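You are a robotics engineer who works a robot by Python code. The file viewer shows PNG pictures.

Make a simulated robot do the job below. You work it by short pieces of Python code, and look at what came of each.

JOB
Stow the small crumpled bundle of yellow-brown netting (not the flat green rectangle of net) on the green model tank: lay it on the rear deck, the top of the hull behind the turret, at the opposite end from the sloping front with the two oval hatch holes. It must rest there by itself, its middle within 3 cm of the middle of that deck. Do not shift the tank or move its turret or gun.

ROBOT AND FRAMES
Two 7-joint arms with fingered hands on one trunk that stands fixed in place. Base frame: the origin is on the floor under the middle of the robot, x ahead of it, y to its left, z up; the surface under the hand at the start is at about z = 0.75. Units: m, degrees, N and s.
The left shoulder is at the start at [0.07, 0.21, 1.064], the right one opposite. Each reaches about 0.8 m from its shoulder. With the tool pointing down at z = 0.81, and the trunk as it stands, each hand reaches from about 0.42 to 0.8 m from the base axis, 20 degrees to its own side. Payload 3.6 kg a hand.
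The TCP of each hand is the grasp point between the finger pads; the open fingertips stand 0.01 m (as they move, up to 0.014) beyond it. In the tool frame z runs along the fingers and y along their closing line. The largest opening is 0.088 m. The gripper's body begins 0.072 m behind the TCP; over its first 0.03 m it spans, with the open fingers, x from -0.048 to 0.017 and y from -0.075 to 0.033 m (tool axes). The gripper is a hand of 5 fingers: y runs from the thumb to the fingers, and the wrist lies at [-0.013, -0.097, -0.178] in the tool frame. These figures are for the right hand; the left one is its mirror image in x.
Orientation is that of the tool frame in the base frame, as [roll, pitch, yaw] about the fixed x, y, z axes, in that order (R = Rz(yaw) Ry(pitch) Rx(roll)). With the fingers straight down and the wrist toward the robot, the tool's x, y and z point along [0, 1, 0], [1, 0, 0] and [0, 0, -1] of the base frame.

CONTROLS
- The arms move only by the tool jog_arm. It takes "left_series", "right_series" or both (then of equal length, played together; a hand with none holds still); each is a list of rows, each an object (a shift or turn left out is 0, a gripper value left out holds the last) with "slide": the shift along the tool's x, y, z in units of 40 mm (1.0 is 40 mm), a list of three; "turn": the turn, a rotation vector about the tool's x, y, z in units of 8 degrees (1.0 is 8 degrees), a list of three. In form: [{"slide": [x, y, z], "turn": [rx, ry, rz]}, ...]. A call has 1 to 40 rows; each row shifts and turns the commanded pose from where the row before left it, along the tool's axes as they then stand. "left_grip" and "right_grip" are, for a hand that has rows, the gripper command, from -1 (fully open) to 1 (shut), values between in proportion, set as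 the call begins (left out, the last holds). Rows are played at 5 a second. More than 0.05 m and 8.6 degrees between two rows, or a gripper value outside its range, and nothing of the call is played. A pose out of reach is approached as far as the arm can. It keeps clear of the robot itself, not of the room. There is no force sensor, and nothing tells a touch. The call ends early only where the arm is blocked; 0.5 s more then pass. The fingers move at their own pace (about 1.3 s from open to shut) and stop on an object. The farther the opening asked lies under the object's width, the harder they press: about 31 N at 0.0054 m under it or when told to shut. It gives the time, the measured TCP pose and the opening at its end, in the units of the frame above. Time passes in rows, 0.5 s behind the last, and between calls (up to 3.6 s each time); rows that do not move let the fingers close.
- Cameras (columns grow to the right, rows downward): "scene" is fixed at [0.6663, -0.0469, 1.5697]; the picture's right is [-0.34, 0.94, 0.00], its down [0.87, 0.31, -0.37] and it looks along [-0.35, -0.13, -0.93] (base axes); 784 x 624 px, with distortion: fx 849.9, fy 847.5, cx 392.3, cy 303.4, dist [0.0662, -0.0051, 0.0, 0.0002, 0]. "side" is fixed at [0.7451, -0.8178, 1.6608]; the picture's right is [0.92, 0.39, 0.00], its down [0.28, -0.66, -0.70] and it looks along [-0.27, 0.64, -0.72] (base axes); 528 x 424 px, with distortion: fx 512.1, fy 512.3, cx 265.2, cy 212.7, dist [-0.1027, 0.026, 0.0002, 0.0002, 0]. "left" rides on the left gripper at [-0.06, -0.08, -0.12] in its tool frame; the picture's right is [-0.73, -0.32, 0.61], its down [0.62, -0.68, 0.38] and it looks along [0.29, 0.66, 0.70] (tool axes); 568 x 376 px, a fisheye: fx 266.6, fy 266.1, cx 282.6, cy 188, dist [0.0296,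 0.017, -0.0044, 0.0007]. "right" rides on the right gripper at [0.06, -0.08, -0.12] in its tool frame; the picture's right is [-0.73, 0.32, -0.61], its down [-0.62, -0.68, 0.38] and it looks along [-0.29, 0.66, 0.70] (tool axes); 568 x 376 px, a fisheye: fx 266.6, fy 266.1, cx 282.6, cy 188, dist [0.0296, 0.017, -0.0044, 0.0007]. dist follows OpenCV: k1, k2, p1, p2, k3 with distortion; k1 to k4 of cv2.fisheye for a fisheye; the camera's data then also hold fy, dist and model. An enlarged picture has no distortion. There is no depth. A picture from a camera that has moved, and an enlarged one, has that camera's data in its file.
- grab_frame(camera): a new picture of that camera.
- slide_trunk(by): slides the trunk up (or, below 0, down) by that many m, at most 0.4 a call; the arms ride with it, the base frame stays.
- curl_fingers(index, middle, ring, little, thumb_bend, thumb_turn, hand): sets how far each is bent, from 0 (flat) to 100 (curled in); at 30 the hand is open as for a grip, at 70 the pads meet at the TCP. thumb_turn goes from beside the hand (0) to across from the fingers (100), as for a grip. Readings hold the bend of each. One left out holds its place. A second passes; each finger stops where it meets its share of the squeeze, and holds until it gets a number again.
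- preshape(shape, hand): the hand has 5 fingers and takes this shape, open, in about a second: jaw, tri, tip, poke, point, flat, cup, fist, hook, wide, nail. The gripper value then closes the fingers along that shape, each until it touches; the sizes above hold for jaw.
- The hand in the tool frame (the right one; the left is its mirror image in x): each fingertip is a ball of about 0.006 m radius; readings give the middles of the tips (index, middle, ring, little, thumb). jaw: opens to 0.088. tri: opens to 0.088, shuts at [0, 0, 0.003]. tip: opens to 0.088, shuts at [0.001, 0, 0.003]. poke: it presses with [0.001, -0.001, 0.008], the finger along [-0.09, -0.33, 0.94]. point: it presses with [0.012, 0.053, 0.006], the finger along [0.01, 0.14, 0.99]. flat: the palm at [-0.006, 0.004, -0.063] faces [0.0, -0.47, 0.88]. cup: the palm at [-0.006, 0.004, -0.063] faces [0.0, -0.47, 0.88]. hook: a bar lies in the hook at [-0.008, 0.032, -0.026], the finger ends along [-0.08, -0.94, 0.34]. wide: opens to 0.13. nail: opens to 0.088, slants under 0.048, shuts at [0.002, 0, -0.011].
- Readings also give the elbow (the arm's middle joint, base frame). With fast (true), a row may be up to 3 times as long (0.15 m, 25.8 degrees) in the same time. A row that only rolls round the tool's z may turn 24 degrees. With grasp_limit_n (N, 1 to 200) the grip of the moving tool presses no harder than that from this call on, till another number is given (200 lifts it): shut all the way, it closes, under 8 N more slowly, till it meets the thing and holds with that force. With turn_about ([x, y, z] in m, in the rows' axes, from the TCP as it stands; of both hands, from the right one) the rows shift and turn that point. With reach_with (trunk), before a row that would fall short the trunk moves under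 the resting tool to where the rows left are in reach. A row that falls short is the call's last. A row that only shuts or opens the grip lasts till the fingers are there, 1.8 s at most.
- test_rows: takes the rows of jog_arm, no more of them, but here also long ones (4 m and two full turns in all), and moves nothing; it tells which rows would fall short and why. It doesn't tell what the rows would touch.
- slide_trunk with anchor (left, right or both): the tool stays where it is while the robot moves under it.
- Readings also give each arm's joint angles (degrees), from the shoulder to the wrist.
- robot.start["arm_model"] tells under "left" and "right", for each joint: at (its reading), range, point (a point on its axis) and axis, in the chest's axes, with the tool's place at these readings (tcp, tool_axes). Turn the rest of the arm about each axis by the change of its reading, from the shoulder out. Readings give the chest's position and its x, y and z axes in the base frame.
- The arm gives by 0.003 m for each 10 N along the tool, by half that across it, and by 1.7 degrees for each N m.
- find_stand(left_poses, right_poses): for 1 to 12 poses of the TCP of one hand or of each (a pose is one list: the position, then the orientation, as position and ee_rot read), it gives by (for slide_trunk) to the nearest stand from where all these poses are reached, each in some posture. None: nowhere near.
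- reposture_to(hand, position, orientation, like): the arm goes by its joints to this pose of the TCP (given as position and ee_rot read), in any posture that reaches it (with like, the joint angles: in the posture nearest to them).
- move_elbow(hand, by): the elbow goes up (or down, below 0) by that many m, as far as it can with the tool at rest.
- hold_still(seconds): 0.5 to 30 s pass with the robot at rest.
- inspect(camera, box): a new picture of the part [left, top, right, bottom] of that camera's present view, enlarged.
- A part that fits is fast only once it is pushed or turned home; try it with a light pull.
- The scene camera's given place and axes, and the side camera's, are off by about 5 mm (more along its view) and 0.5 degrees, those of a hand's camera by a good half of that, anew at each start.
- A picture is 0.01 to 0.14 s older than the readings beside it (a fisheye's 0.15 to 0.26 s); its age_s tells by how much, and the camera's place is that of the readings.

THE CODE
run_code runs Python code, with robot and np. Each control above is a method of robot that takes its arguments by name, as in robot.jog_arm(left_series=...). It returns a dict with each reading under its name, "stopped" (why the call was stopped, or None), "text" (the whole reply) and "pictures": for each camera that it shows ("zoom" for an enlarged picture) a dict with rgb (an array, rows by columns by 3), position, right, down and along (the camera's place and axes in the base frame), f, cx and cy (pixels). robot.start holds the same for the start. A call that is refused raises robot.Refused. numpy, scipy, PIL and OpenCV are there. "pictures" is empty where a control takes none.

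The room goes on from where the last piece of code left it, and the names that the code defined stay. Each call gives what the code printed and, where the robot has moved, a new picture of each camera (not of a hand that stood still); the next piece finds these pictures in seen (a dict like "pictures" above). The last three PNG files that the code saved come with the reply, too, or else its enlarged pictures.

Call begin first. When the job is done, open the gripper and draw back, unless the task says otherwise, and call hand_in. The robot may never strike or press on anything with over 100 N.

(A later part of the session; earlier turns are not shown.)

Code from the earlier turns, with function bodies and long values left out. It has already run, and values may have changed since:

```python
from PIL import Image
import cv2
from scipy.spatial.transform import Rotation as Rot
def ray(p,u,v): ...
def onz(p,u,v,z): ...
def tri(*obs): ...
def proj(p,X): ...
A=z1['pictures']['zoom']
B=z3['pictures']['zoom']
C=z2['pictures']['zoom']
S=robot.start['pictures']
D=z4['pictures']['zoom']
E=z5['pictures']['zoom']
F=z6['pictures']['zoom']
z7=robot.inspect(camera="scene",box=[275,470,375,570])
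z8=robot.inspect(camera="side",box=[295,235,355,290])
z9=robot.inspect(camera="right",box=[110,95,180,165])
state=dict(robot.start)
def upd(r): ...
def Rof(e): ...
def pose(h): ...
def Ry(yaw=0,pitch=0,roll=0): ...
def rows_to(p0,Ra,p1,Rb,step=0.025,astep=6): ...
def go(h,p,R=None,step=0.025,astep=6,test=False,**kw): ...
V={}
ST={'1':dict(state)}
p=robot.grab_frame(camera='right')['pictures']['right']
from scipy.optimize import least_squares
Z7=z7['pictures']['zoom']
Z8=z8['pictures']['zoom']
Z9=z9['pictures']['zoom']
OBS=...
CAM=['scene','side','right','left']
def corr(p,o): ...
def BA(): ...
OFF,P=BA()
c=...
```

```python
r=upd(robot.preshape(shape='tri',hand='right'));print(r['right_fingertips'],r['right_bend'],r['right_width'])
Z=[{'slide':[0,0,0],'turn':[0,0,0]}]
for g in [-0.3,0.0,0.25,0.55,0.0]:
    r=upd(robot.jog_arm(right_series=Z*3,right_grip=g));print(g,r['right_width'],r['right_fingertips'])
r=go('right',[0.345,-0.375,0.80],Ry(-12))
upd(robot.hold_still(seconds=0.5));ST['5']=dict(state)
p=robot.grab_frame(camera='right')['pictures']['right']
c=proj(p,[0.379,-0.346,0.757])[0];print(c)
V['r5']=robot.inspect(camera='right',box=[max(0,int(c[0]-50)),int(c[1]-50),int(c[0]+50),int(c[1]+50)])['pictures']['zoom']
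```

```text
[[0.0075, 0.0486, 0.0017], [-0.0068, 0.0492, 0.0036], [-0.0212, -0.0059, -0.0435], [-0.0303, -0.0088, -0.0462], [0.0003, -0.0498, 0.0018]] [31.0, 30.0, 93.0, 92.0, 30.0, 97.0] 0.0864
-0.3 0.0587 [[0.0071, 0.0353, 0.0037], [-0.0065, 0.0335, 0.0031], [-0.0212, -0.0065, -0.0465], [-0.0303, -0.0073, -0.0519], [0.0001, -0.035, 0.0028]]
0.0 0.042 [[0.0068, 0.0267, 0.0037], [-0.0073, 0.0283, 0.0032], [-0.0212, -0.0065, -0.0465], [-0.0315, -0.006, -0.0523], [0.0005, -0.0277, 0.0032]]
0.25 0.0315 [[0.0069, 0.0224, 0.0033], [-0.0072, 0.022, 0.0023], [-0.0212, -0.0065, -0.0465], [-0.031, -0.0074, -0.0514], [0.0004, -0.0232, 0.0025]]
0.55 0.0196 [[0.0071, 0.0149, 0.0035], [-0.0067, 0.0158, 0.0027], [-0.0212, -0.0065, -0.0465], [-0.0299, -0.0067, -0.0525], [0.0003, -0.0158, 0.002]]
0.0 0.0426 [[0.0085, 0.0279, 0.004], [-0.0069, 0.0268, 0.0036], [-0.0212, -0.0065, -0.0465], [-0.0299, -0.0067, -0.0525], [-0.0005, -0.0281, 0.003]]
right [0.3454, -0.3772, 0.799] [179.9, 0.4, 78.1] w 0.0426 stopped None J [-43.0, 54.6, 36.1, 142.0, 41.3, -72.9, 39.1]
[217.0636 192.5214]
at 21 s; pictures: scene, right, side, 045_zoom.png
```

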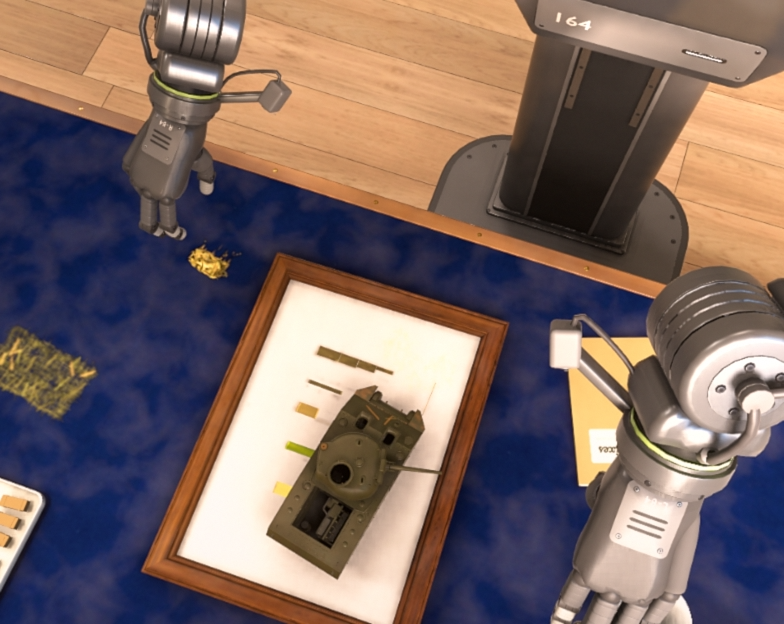

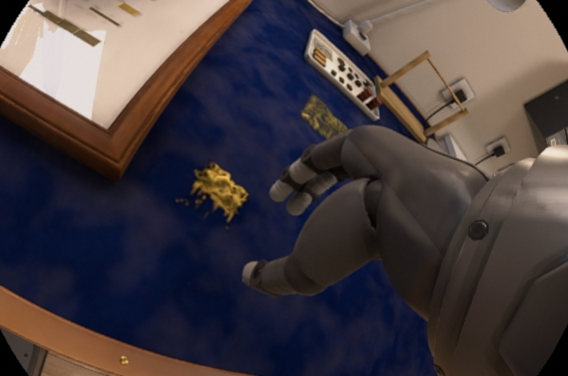

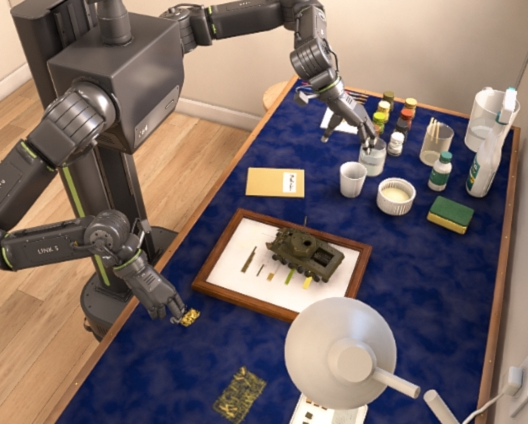

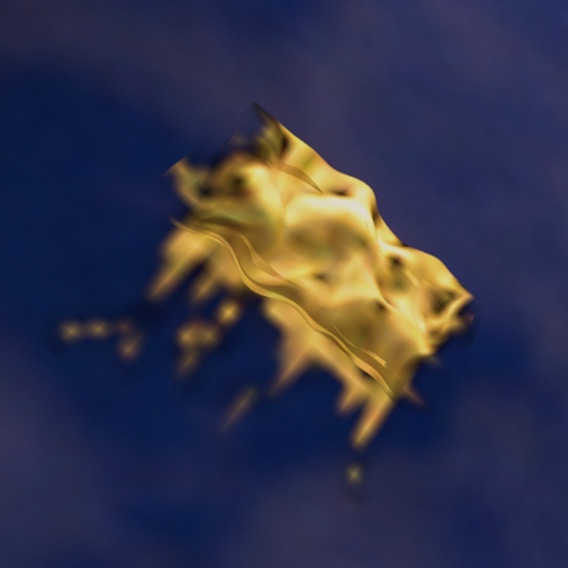

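```python
OBS.append(('right',V['r5'],{'s1':(354,474),'s2':(69,330),'bfl':(254,103),'bfr':(473,297),'bnr':(398,400),'bnl':(170,219)}))
OFF,P=BA()
for c in CAM:print(c,OFF[c][:3],np.degrees(OFF[c][3:]))
for k in ['s1','s2','bfl','bfr','bnl','bnr','orl','orr','y1']:print(k,P[k])
def ortho(c,p,cx,cy,z,half=0.035,n=280):
    q=corr(p,OFF[c])
    g=np.linspace(-half,half,n)
    YY,XX=np.meshgrid(cy+g,cx+g)   # right = +y, down = +x
    uv=proj(q,np.stack([XX.ravel(),YY.ravel(),np.full(XX.size,z) if np.isscalar(z) else z(XX.ravel(),YY.ravel())],1)).reshape(n,n,2).astype(np.float32)
    return cv2.remap(np.ascontiguousarray(p['rgb']),uv[...,0],uv[...,1],cv2.INTER_LINEAR)
views=[('scene',C),('side',D),('right',V['r4']),('right',V['r5'])]
rows=[]
for z in [0.753,0.758,0.763]:
    rr=[]
    for c,p in views:
        im=ortho(c,p,0.378,-0.346,z).copy()
        for t in range(20,280,40):
            im[t,::4]=255;im[::4,t]=255
        rr.append(im)
    rows.append(np.hstack(rr))
Image.fromarray(np.vstack(rows)).save('o.png')
# plane sweep
zs=np.arange(0.748,0.776,0.001);cost=[]
for z in zs:
    ims=[cv2.cvtColor(ortho(c,p,0.378,-0.346,z),cv2.COLOR_RGB2GRAY).astype(np.float32) for c,p in views]
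    ns=[]
    for im in ims:
        m=cv2.GaussianBlur(im,(0,0),12);s=np.sqrt(cv2.GaussianBlur((im-m)**2,(0,0),12))+2;ns.append((im-m)/s)
    cost.append(cv2.GaussianBlur(np.var(ns,0),(0,0),9))
H=zs[np.argmin(cost,0)]
print(np.round((H[60:220:12,40:250:14]-0.75)*1000).astype(int))
```

```text
rms 1.0008681114112972
scene [ 0.0061  0.003  -0.0154] [0.064  0.2436 0.4155]
side [ 0.0018 -0.     -0.0008] [-0.1333  0.2302  0.7867]
right [-0.0016  0.0017 -0.0028] [-0.127   0.2142 -0.1515]
left [-0.005   0.0002 -0.0009] [0.2293 0.0119 0.2043]
s1 [ 0.3556 -0.3621  0.7539]
s2 [ 0.3568 -0.3213  0.7536]
bfl [ 0.395  -0.3288  0.7612]
bfr [ 0.3832 -0.3682  0.7612]
bnl [ 0.3734 -0.3262  0.7605]
bnr [ 0.3663 -0.3619  0.7598]
orl [ 0.6148 -0.1152  0.8039]
orr [ 0.607  -0.1552  0.804 ]
y1 [ 0.5696 -0.1907  0.7582]
[[ 4  4  4  4  4  5  4  4  4  4  4  4  4  3 20]
 [ 4  4  4  4  4  6  4  4  4  4  4  4  4  3  3]
 [ 5  5 26  4  5  7  5  4  7  4  4  4  4  3  3]
 [ 6 26 26  4  5  7 22 25  8  4  4  4  4  4  5]
 [ 7 26 26 15 16 16 16  7 26 23 22  4  4  4  8]
 [ 8 26 15 15 16 16 16 13 12  8 20 20  4  5  8]
 [ 8 17 16 13 14 15 14 12 12 11 15 15  4  6  6]
 [ 8 26 26 13 13 14 14 13 12 13 15 15 26 26  6]
 [ 7 26 26 13 13 13 15 15 14 13 15 14 26 26  3]
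 [ 7 26 26 10 13 13 14 14 13 13 13 14 14 19  3]
 [10 26 24 10 25 25 26 13 13 12 12 12 15 20  3]
 [10 10 10  9  8  7 26 26 25 10 24 26 23 26  3]
 [ 9 10 10  9  8  8 11 11 10  9 24 26  1  2  3]
 [15  8  9  9  8  9 11 11  9  9 10 10  9  3  2]]
at 21 s; pictures: o.png
```

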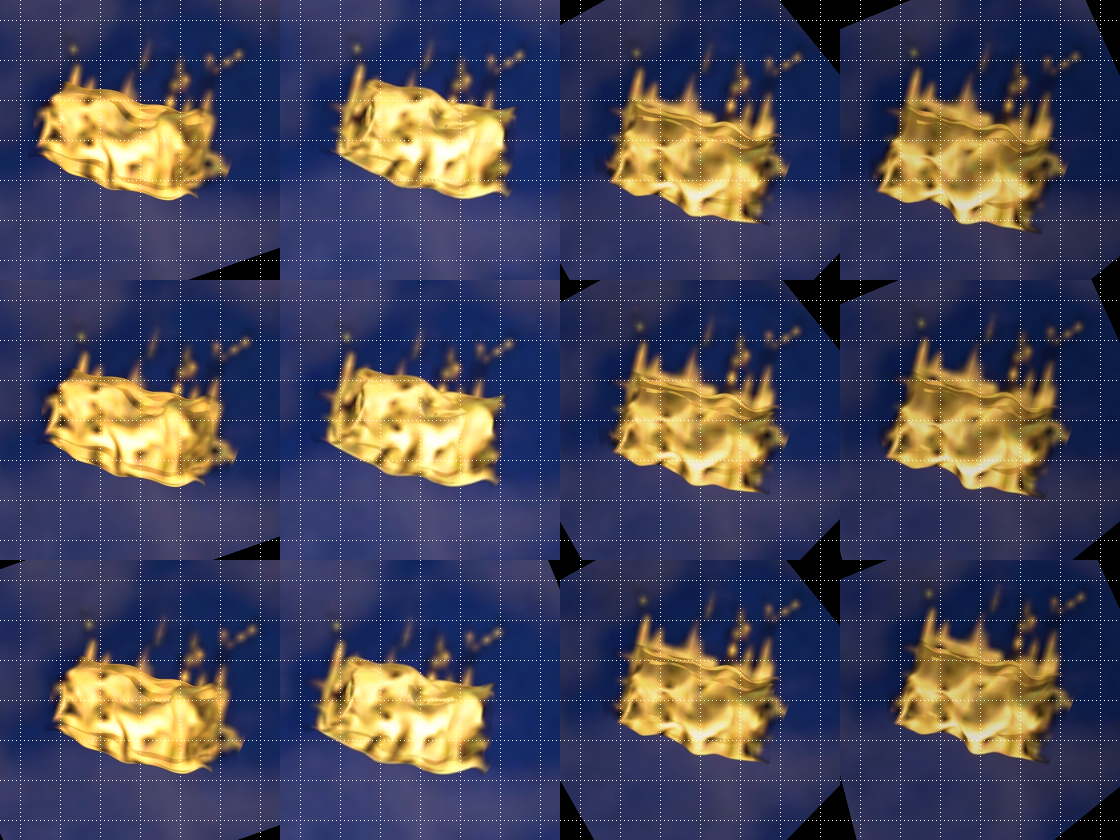

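```python
pa=robot.inspect(camera='right',box=[130,110,290,270])['pictures']['zoom']
r=go('right',[0.3795,-0.3455,0.79],Ry(-13),right_grip=-0.2)
upd(robot.hold_still(seconds=0.5))
pb=robot.inspect(camera='right',box=[170,160,330,320])['pictures']['zoom']
ps=robot.inspect(camera='side',box=[140,270,240,350])['pictures']['zoom']
for (cx,cy) in [(0.36,-0.31),(0.345,-0.34),(0.40,-0.315)]:
    out=[]
    for z in np.arange(0.744,0.760,0.001):
        ims=[ortho(c,p,cx,cy,z,half=0.012,n=60).astype(float).sum(2) for c,p in [('right',pa),('right',pb)]]
        ims=[cv2.GaussianBlur(i,(0,0),1.5)-cv2.GaussianBlur(i,(0,0),12) for i in ims]
        out.append(np.corrcoef(ims[0].ravel(),ims[1].ravel())[0,1])
    print(np.round(out,2), 0.744+0.001*np.argmax(out))
print(state['right_fingertips'])
```

```text
right [0.3791, -0.3462, 0.7911] [-179.9, -0.2, 76.7] w 0.0524 stopped None J [-33.6, 69.7, 18.7, 139.3, 36.0, -70.6, 57.9]
[0.79 0.81 0.82 0.83 0.82 0.82 0.82 0.83 0.83 0.8  0.73 0.62 0.49 0.37
 0.27 0.19 0.14] 0.751
[ 0.19  0.09  0.03 -0.02 -0.07 -0.11 -0.14 -0.16 -0.18 -0.2  -0.19 -0.16
 -0.11 -0.07 -0.03  0.01  0.04] 0.744
[0.61 0.72 0.8  0.87 0.9  0.88 0.88 0.93 0.94 0.94 0.93 0.91 0.89 0.87
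 0.84 0.79 0.73] 0.752
[[0.0083, 0.0324, 0.0035], [-0.0073, 0.0324, 0.003], [-0.0212, -0.0065, -0.0465], [-0.0299, -0.0067, -0.0525], [-0.0001, -0.033, 0.0026]]
at 22 s; pictures: scene, right, side, 047_zoom.png, 050_zoom.png, 051_zoom.png
```

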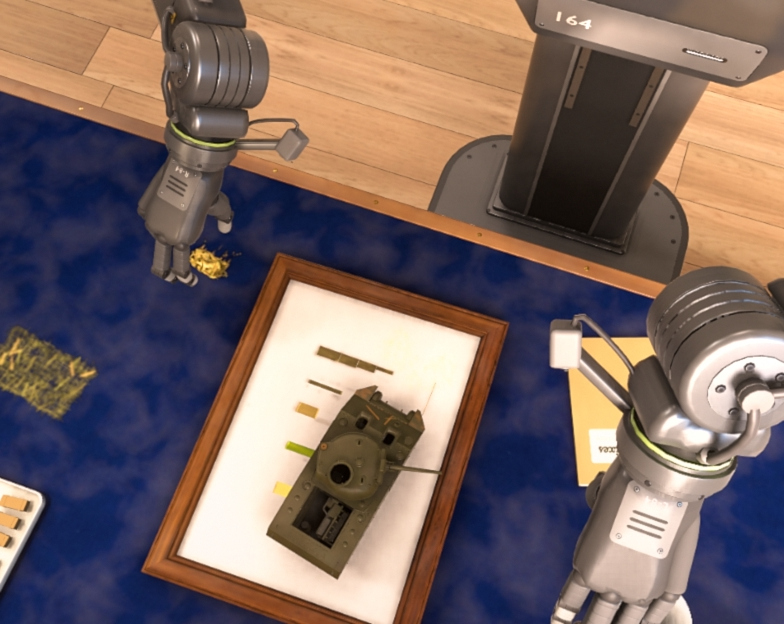

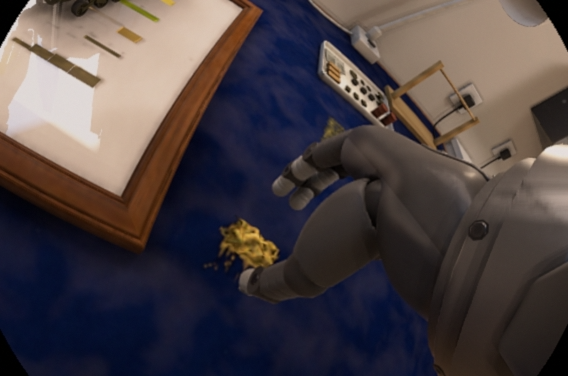

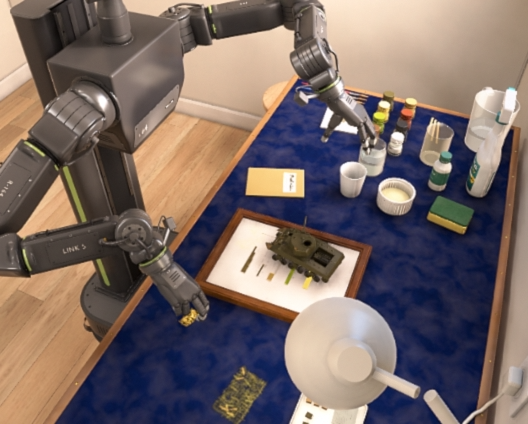

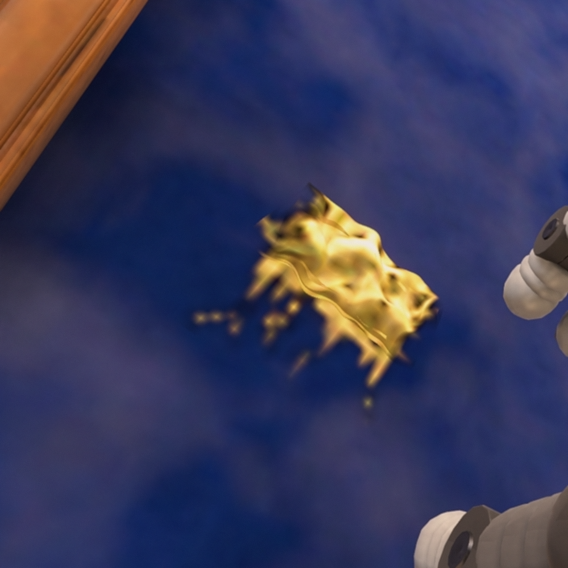

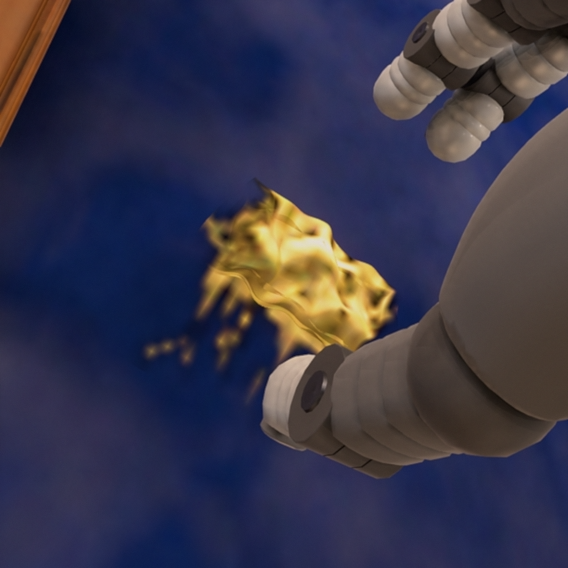

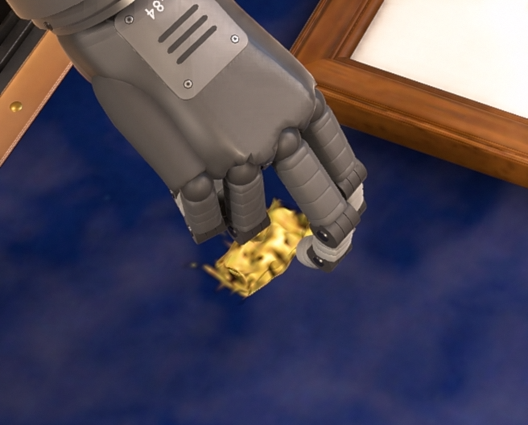

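```python
r=go('right',[0.379,-0.3455,0.763],Ry(-13),step=0.007)
upd(robot.hold_still(seconds=0.5));print(state['right_position'],state['right_ee_rot'],state['right_fingertips'])
pb=robot.inspect(camera='right',box=[200,160,330,290])['pictures']['zoom']
ps=robot.inspect(camera='scene',box=[150,210,270,305])['pictures']['zoom']
```

```text
right [0.3798, -0.3426, 0.7615] [179.9, 0.2, 77.2] w 0.0524 stopped None J [-32.3, 70.3, 11.6, 137.3, 30.6, -66.9, 60.3]
[0.3799, -0.3427, 0.7612] [179.8, 0.1, 77.3] [[0.0083, 0.0324, 0.0035], [-0.0073, 0.0324, 0.003], [-0.0212, -0.0065, -0.0465], [-0.0299, -0.0067, -0.0525], [-0.0001, -0.033, 0.0026]]
at 24 s; pictures: scene, right, side, 055_zoom.png, 056_zoom.png
```

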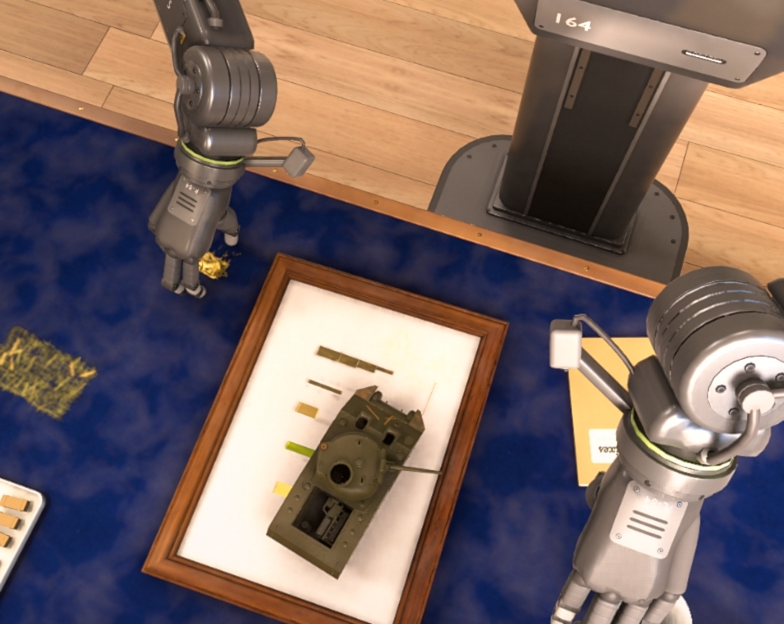

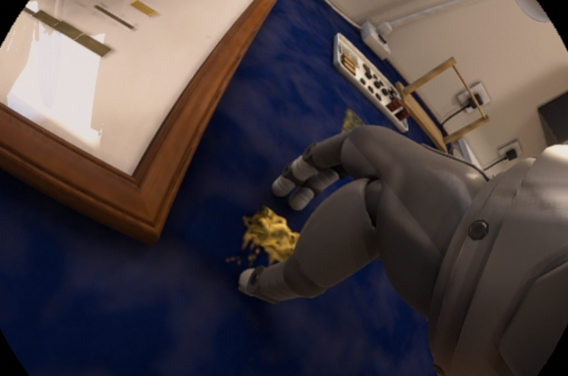

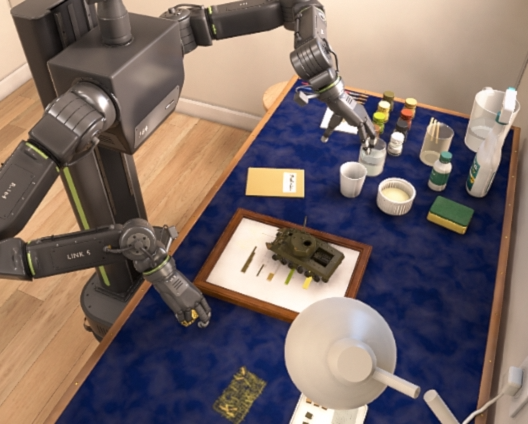

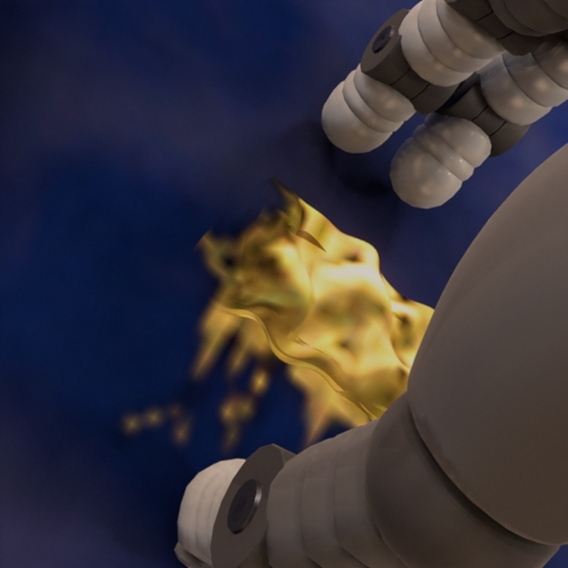

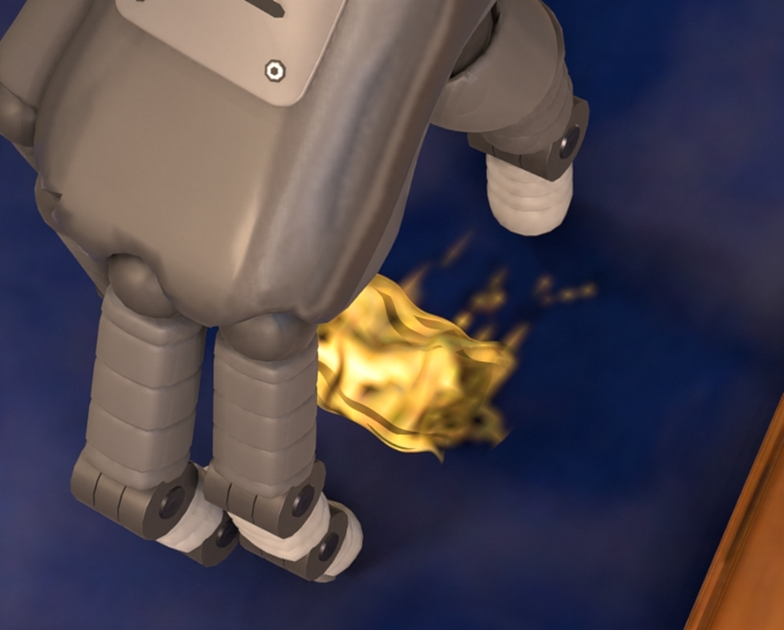

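```python
def tips(h='right'):
    p,R=pose(h);return p+np.array(state[h+'_fingertips'])@R.T
print(proj(corr(ps,OFF['scene']),tips()[[0,1,4]]))
print(proj(corr(pb,OFF['right']),tips()[[0,1,4]]))
r=go('right',[0.3795,-0.3455,0.762],Ry(-13),step=0.003)
r=upd(robot.jog_arm(right_series=Z*12,right_grip=1,grasp_limit_n=5));print(r['right_position'],r['right_width'],r['right_fingertips'],r['stopped'])
upd(robot.hold_still(seconds=0.5));print(state['right_width'],state['right_fingertips'])
pb=robot.inspect(camera='right',box=[200,160,330,290])['pictures']['zoom']
ps=robot.inspect(camera='scene',box=[150,210,270,305])['pictures']['zoom']
pd=robot.inspect(camera='side',box=[160,290,225,342])['pictures']['zoom']
```

```text
[[324.4866 542.3592]
 [245.5459 493.3593]
 [523.0881 202.8459]]
[[365.1632 128.679 ]
 [434.6725 185.6406]
 [250.9523 528.2734]]
right [0.3793, -0.345, 0.7607] [179.7, 0.0, 76.8] w 0.0524 stopped None J [-32.9, 69.9, 12.4, 137.2, 30.8, -66.9, 60.2]
[0.3793, -0.345, 0.7608] 0.0 [[0.0075, 0.0012, 0.0032], [-0.006, 0.0029, 0.0052], [-0.0212, -0.0052, -0.0534], [-0.0313, -0.0048, -0.0579], [-0.0003, -0.0079, 0.0045]] None
0.0 [[0.0075, 0.0012, 0.0032], [-0.006, 0.0029, 0.0052], [-0.0219, -0.0054, -0.0534], [-0.0313, -0.0048, -0.0579], [-0.0003, -0.0079, 0.0045]]
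at 29 s; pictures: scene, right, side, 061_zoom.png, 062_zoom.png, 063_zoom.png
```

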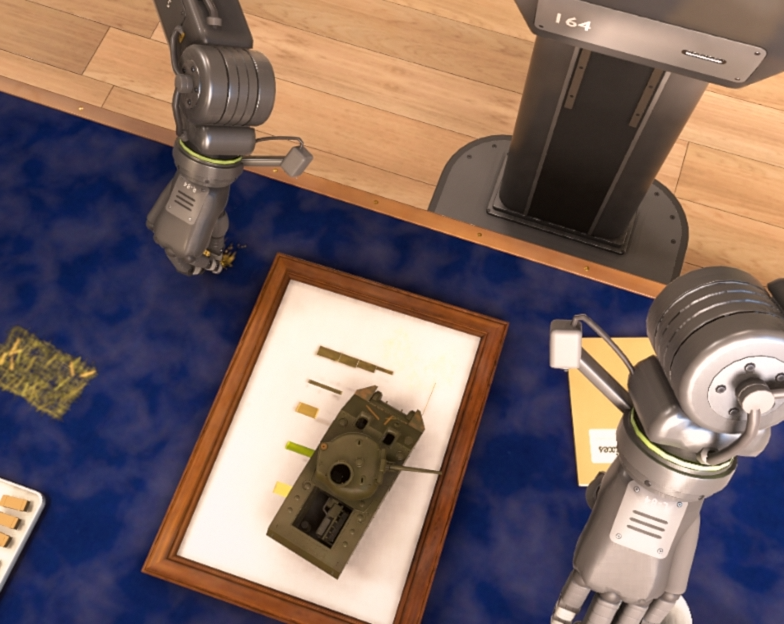

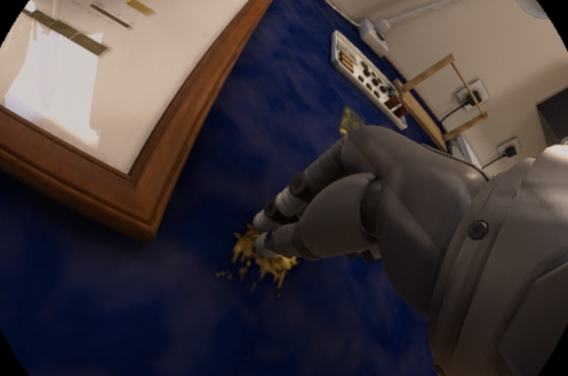

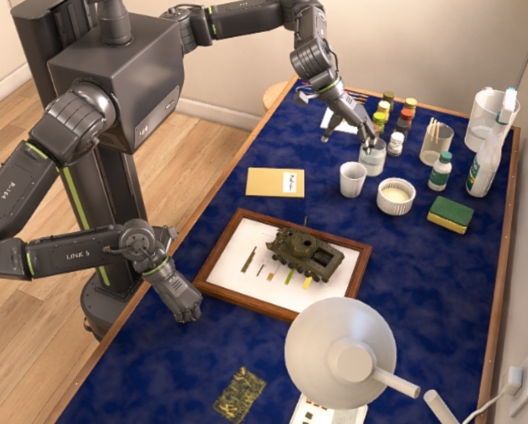

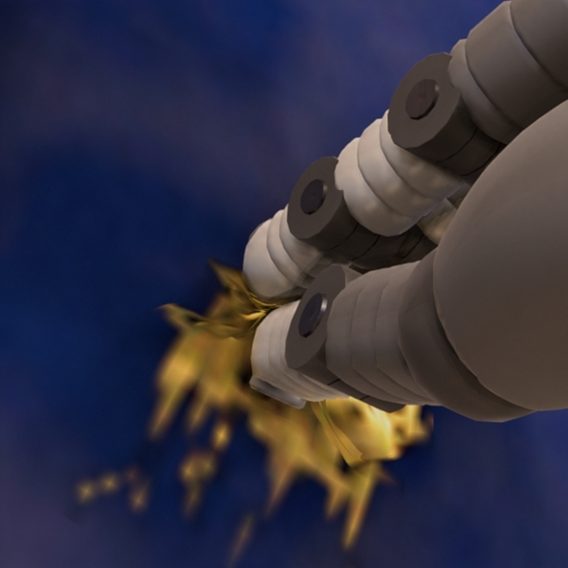

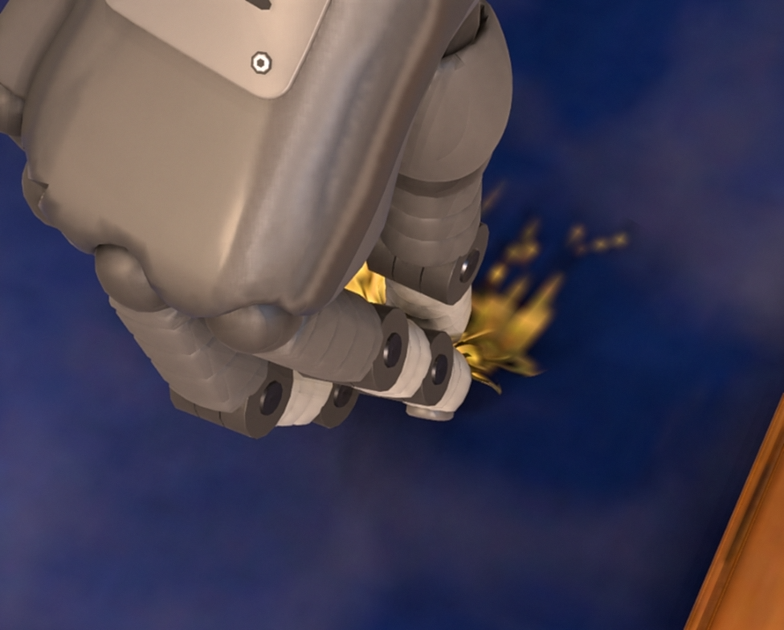

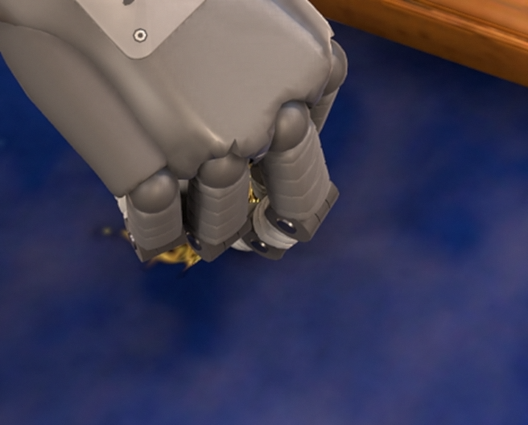

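```python
r=go('right',[0.3795,-0.3455,0.80],Ry(-13),step=0.006)
upd(robot.hold_still(seconds=0.5));print(state['right_width'],state['right_fingertips'])
pb=robot.inspect(camera='right',box=[200,180,330,310])['pictures']['zoom']
ps=robot.inspect(camera='scene',box=[130,200,250,295])['pictures']['zoom']
pd=robot.inspect(camera='side',box=[150,275,225,335])['pictures']['zoom']
```

```text
right [0.3799, -0.3461, 0.803] [-179.7, 0.1, 77.2] w 0.0 stopped None J [-33.8, 70.5, 21.9, 140.2, 39.3, -72.4, 56.6]
0.0 [[0.0075, 0.0012, 0.0032], [-0.006, 0.0029, 0.0052], [-0.0219, -0.0054, -0.0534], [-0.0313, -0.0048, -0.0579], [-0.0003, -0.0079, 0.0045]]
at 31 s; pictures: scene, right, side, 067_zoom.png, 068_zoom.png, 069_zoom.png
```

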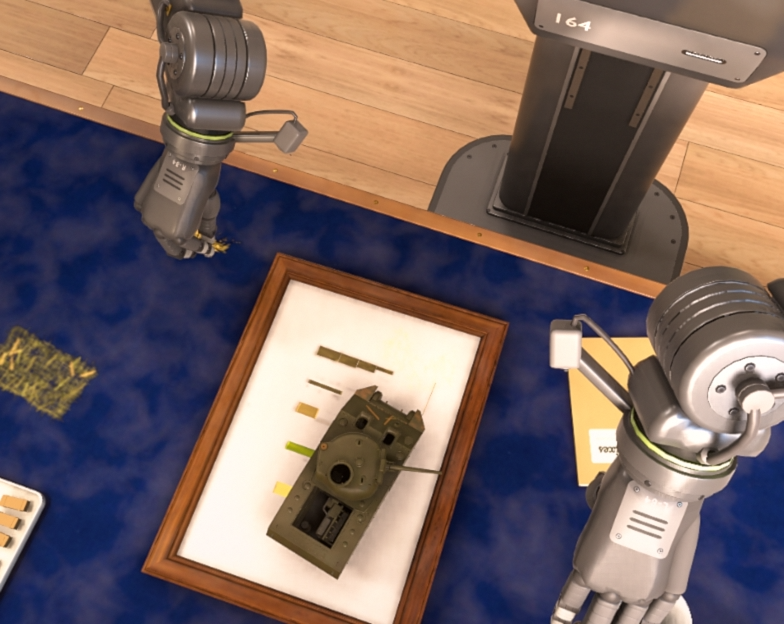

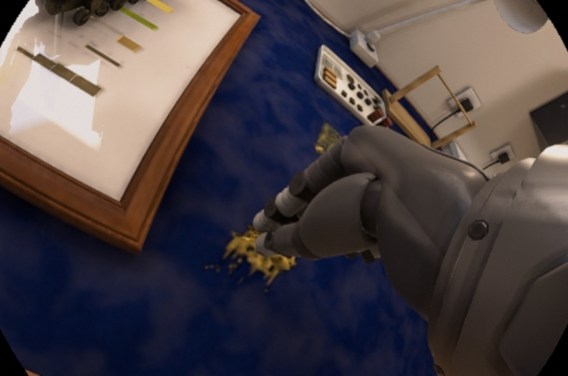

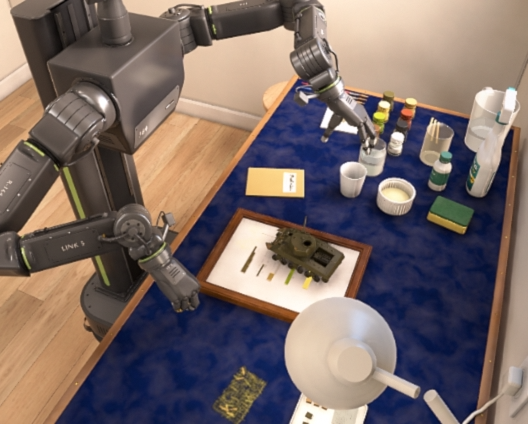

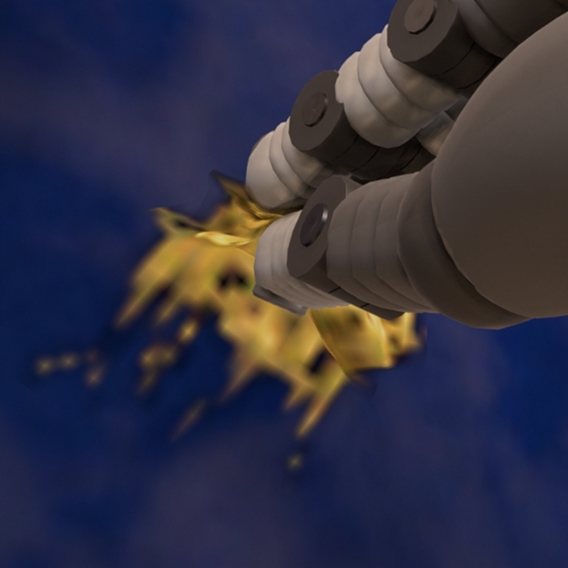

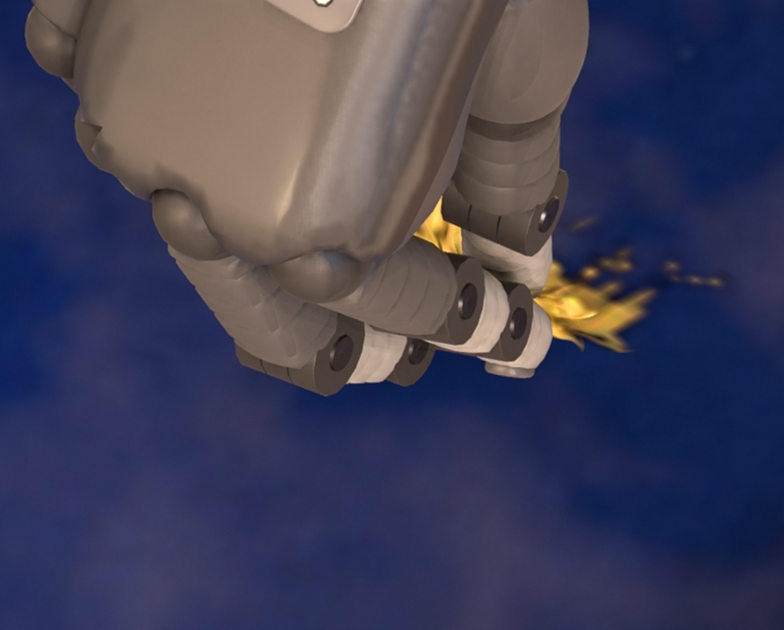

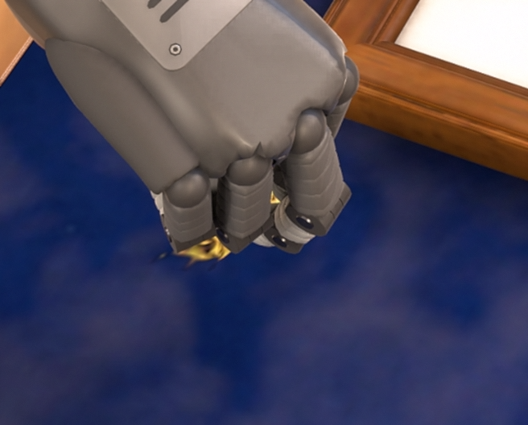

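```python
sd=corr(S['side'],OFF['side'])
for k,uv in {'cup':(351,192),'ramekin':(394,205),'sponge':(449,220),'greenbottle':(437,186),'spray':(478,190),'jar':(371,170)}.items(): print(k,onz(sd,*uv,0.752))
r=go('right',[0.42,-0.32,0.89],Ry(-8),step=0.015)
go('left',[0.68,0.02,0.91],Ry(-35),test=True)
go('right',[0.60,-0.125,0.89],Ry(25),test=True)
```

```text
cup [0.5852 0.1445 0.752 ]
ramekin [0.6988 0.1394 0.752 ]
sponge [0.8372 0.1391 0.752 ]
greenbottle [0.7897 0.2519 0.752 ]
spray [0.8939 0.2778 0.752 ]
jar [0.6123 0.248  0.752 ]
right [0.4205, -0.3194, 0.8908] [179.8, 0.1, 81.6] w 0.0 stopped None J [-25.6, 92.5, 26.2, 137.6, 59.0, -69.7, 63.4]
every row is in reach
left fingertips at the last pose, as now bent (base frame): [[0.715, -0.012, 0.909], [0.724, -0.001, 0.908], [0.732, 0.01, 0.911], [0.738, 0.022, 0.927], [0.637, 0.049, 0.91]]
every row is in reach
right fingertips at the last pose, as now bent (base frame): [[0.597, -0.118, 0.884], [0.604, -0.13, 0.882], [0.604, -0.147, 0.941], [0.608, -0.156, 0.945], [0.592, -0.129, 0.883]]
at 33 s; pictures: scene, right, side
```

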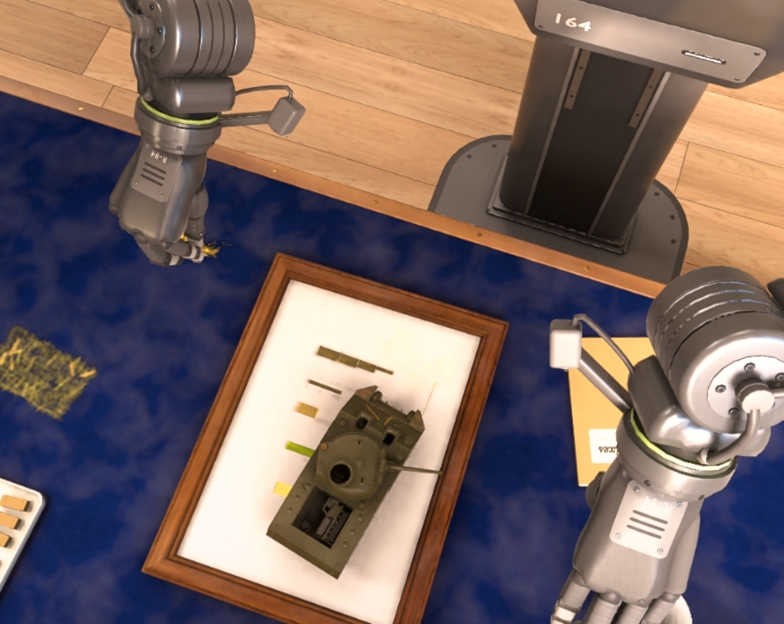

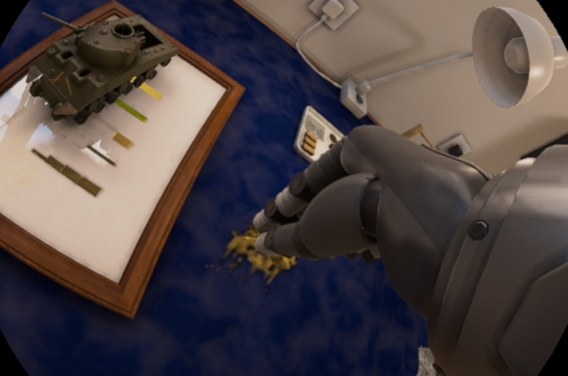

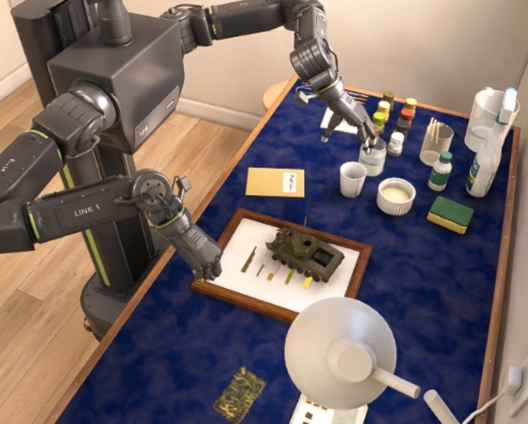

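```python
t=go('left',[0.70,0.01,0.89],Ry(-60),test=True)
if 'every row is in reach' in t['text']:
    go('left',[0.70,0.01,0.89],Ry(-60))
    print(state['left_elbow'])
r=go('right',[0.605,-0.13,0.875],Ry(20),step=0.018)
upd(robot.hold_still(seconds=0.5))
def zoom(cam,X,hw):
    p=robot.grab_frame(camera=cam)['pictures'][cam]
    c=proj(corr(p,OFF[cam]),X)[0];h,w=p['rgb'].shape[:2]
    asp=1 if cam in('left','right') else 0.8
    b=[int(max(0,c[0]-hw)),int(max(0,c[1]-hw*asp)),int(min(w,c[0]+hw)),int(min(h,c[1]+hw*asp))]
    return robot.inspect(camera=cam,box=b)['pictures']['zoom']
pl=zoom('left',[0.6,-0.13,0.84],70)
pr=zoom('right',[0.6,-0.13,0.83],90)
```

```text
every row is in reach
left fingertips at the last pose, as now bent (base frame): [[0.718, -0.035, 0.889], [0.731, -0.029, 0.888], [0.743, -0.022, 0.891], [0.753, -0.013, 0.907], [0.673, 0.053, 0.89]]
left [0.7002, 0.0068, 0.8906] [180.0, 0.1, 29.8] w 0.0874 stopped None J [88.9, -4.2, -77.8, 13.6, 104.6, -65.2, -48.3]
[0.3721, 0.1583, 1.0663]
right [0.6035, -0.1306, 0.8729] [-179.5, 0.0, 110.0] w 0.0 stopped None J [-63.4, 146.8, 49.6, 95.3, 81.6, -35.7, 49.4]
at 40 s; pictures: scene, right, left, side, 080_zoom.png, 082_zoom.png
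```

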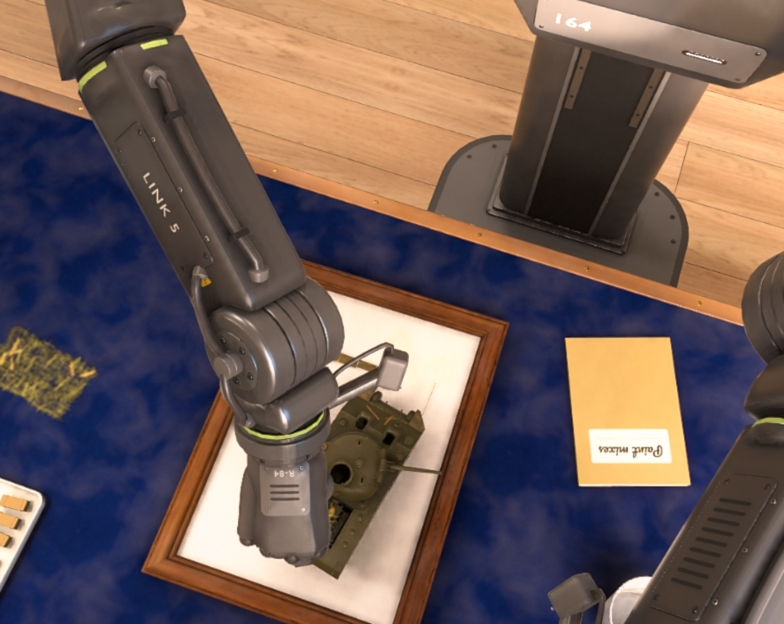

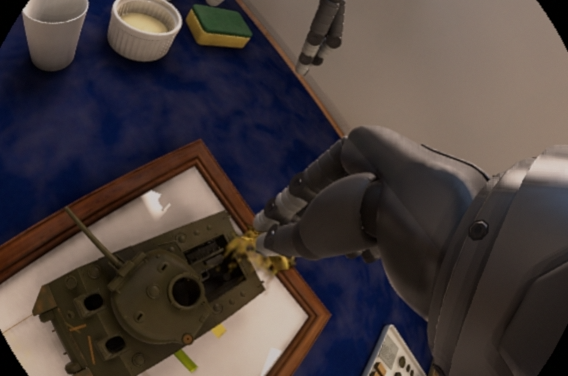

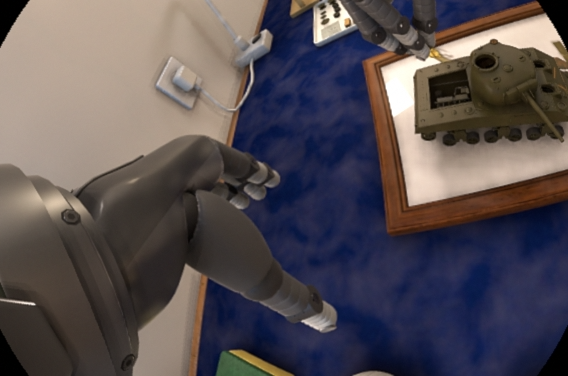

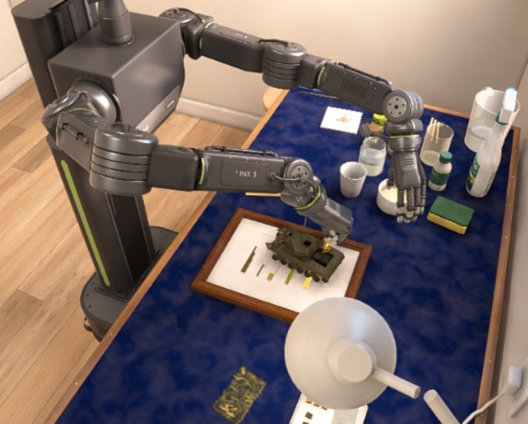

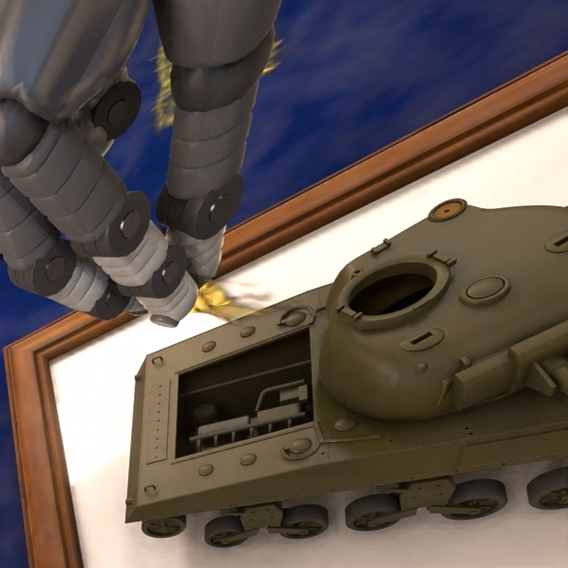

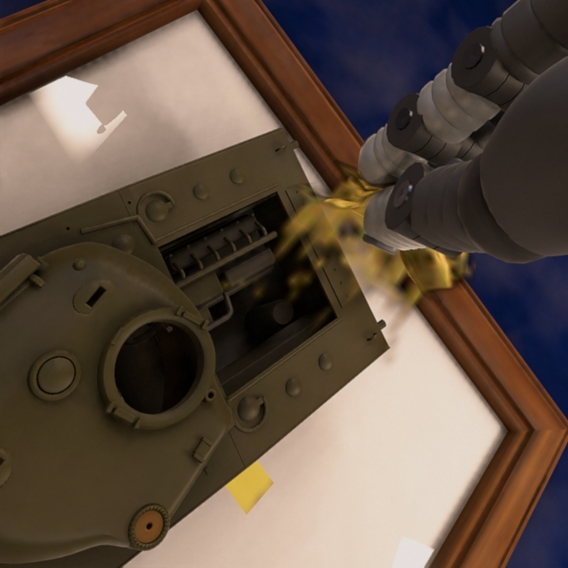

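```python
oc=np.mean([P[k] for k in('ofl','ofr','orl','orr')],0)
ax=(P['orl']+P['orr']-P['ofl']-P['ofr'])/2;ax/=np.linalg.norm(ax)
lt=(P['orl']-P['orr']+P['ofl']-P['ofr'])/2;lt[2]=0;lt/=np.linalg.norm(lt)
print(oc,ax,lt,np.degrees(np.arctan2(ax[1],ax[0])))
def tk(X): return np.array([(X-oc)@ax,(X-oc)@lt,(X-oc)@np.cross(ax,lt)])
for k in('cl','cr','l1','l2','ofl','orl','orr','pipe_r'):print(k,tk(P[k]))
T=oc+0.015*ax+0.0125*lt;print(T)
r=go('right',[T[0],T[1],0.84],Ry(28),step=0.008,astep=3)
upd(robot.hold_still(seconds=0.5));print(state['right_position'],state['right_ee_rot'])
pl=zoom('left',[0.6,-0.125,0.82],55)
pr=zoom('right',[0.6,-0.125,0.815],75)
pd=zoom('side',[0.6,-0.125,0.815],40)
print(proj(corr(pl,OFF['left']),[P['orr'],P['orl'],P['orange']]),proj(corr(pl,OFF['left']),tips()[[0,1,4]]))
```

```text
[ 0.5916 -0.1313  0.8062] [ 0.9737 -0.1955 -0.1173] [0.1929 0.9812 0.    ] -11.353970404653015
cl [ 0.0319  0.0374 -0.0003]
cr [ 0.0324 -0.0373  0.0002]
l1 [-0.0026  0.0294  0.0004]
l2 [0.0096 0.0295 0.0001]
ofl [-0.0198  0.0208 -0.001 ]
orl [ 0.0197  0.0203 -0.    ]
orr [ 0.0199 -0.0205  0.    ]
pipe_r [ 0.0163  0.0093 -0.0047]
[ 0.6086 -0.122   0.8045]
right [0.6051, -0.1275, 0.8578] [-179.8, -0.1, 114.0] w 0.0 stopped None J [-65.8, 146.7, 49.7, 94.0, 82.6, -32.5, 44.1]
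[0.605, -0.1275, 0.8577] [-179.8, -0.1, 114.0]
[[181.9286 306.8029]
 [177.6427 422.171 ]
 [553.6407  88.0837]] [[196.888  250.7787]
 [153.5677 239.4192]
 [214.4296 211.5726]]
at 42 s; pictures: scene, right, side, 087_zoom.png, 089_zoom.png, 091_zoom.png
```

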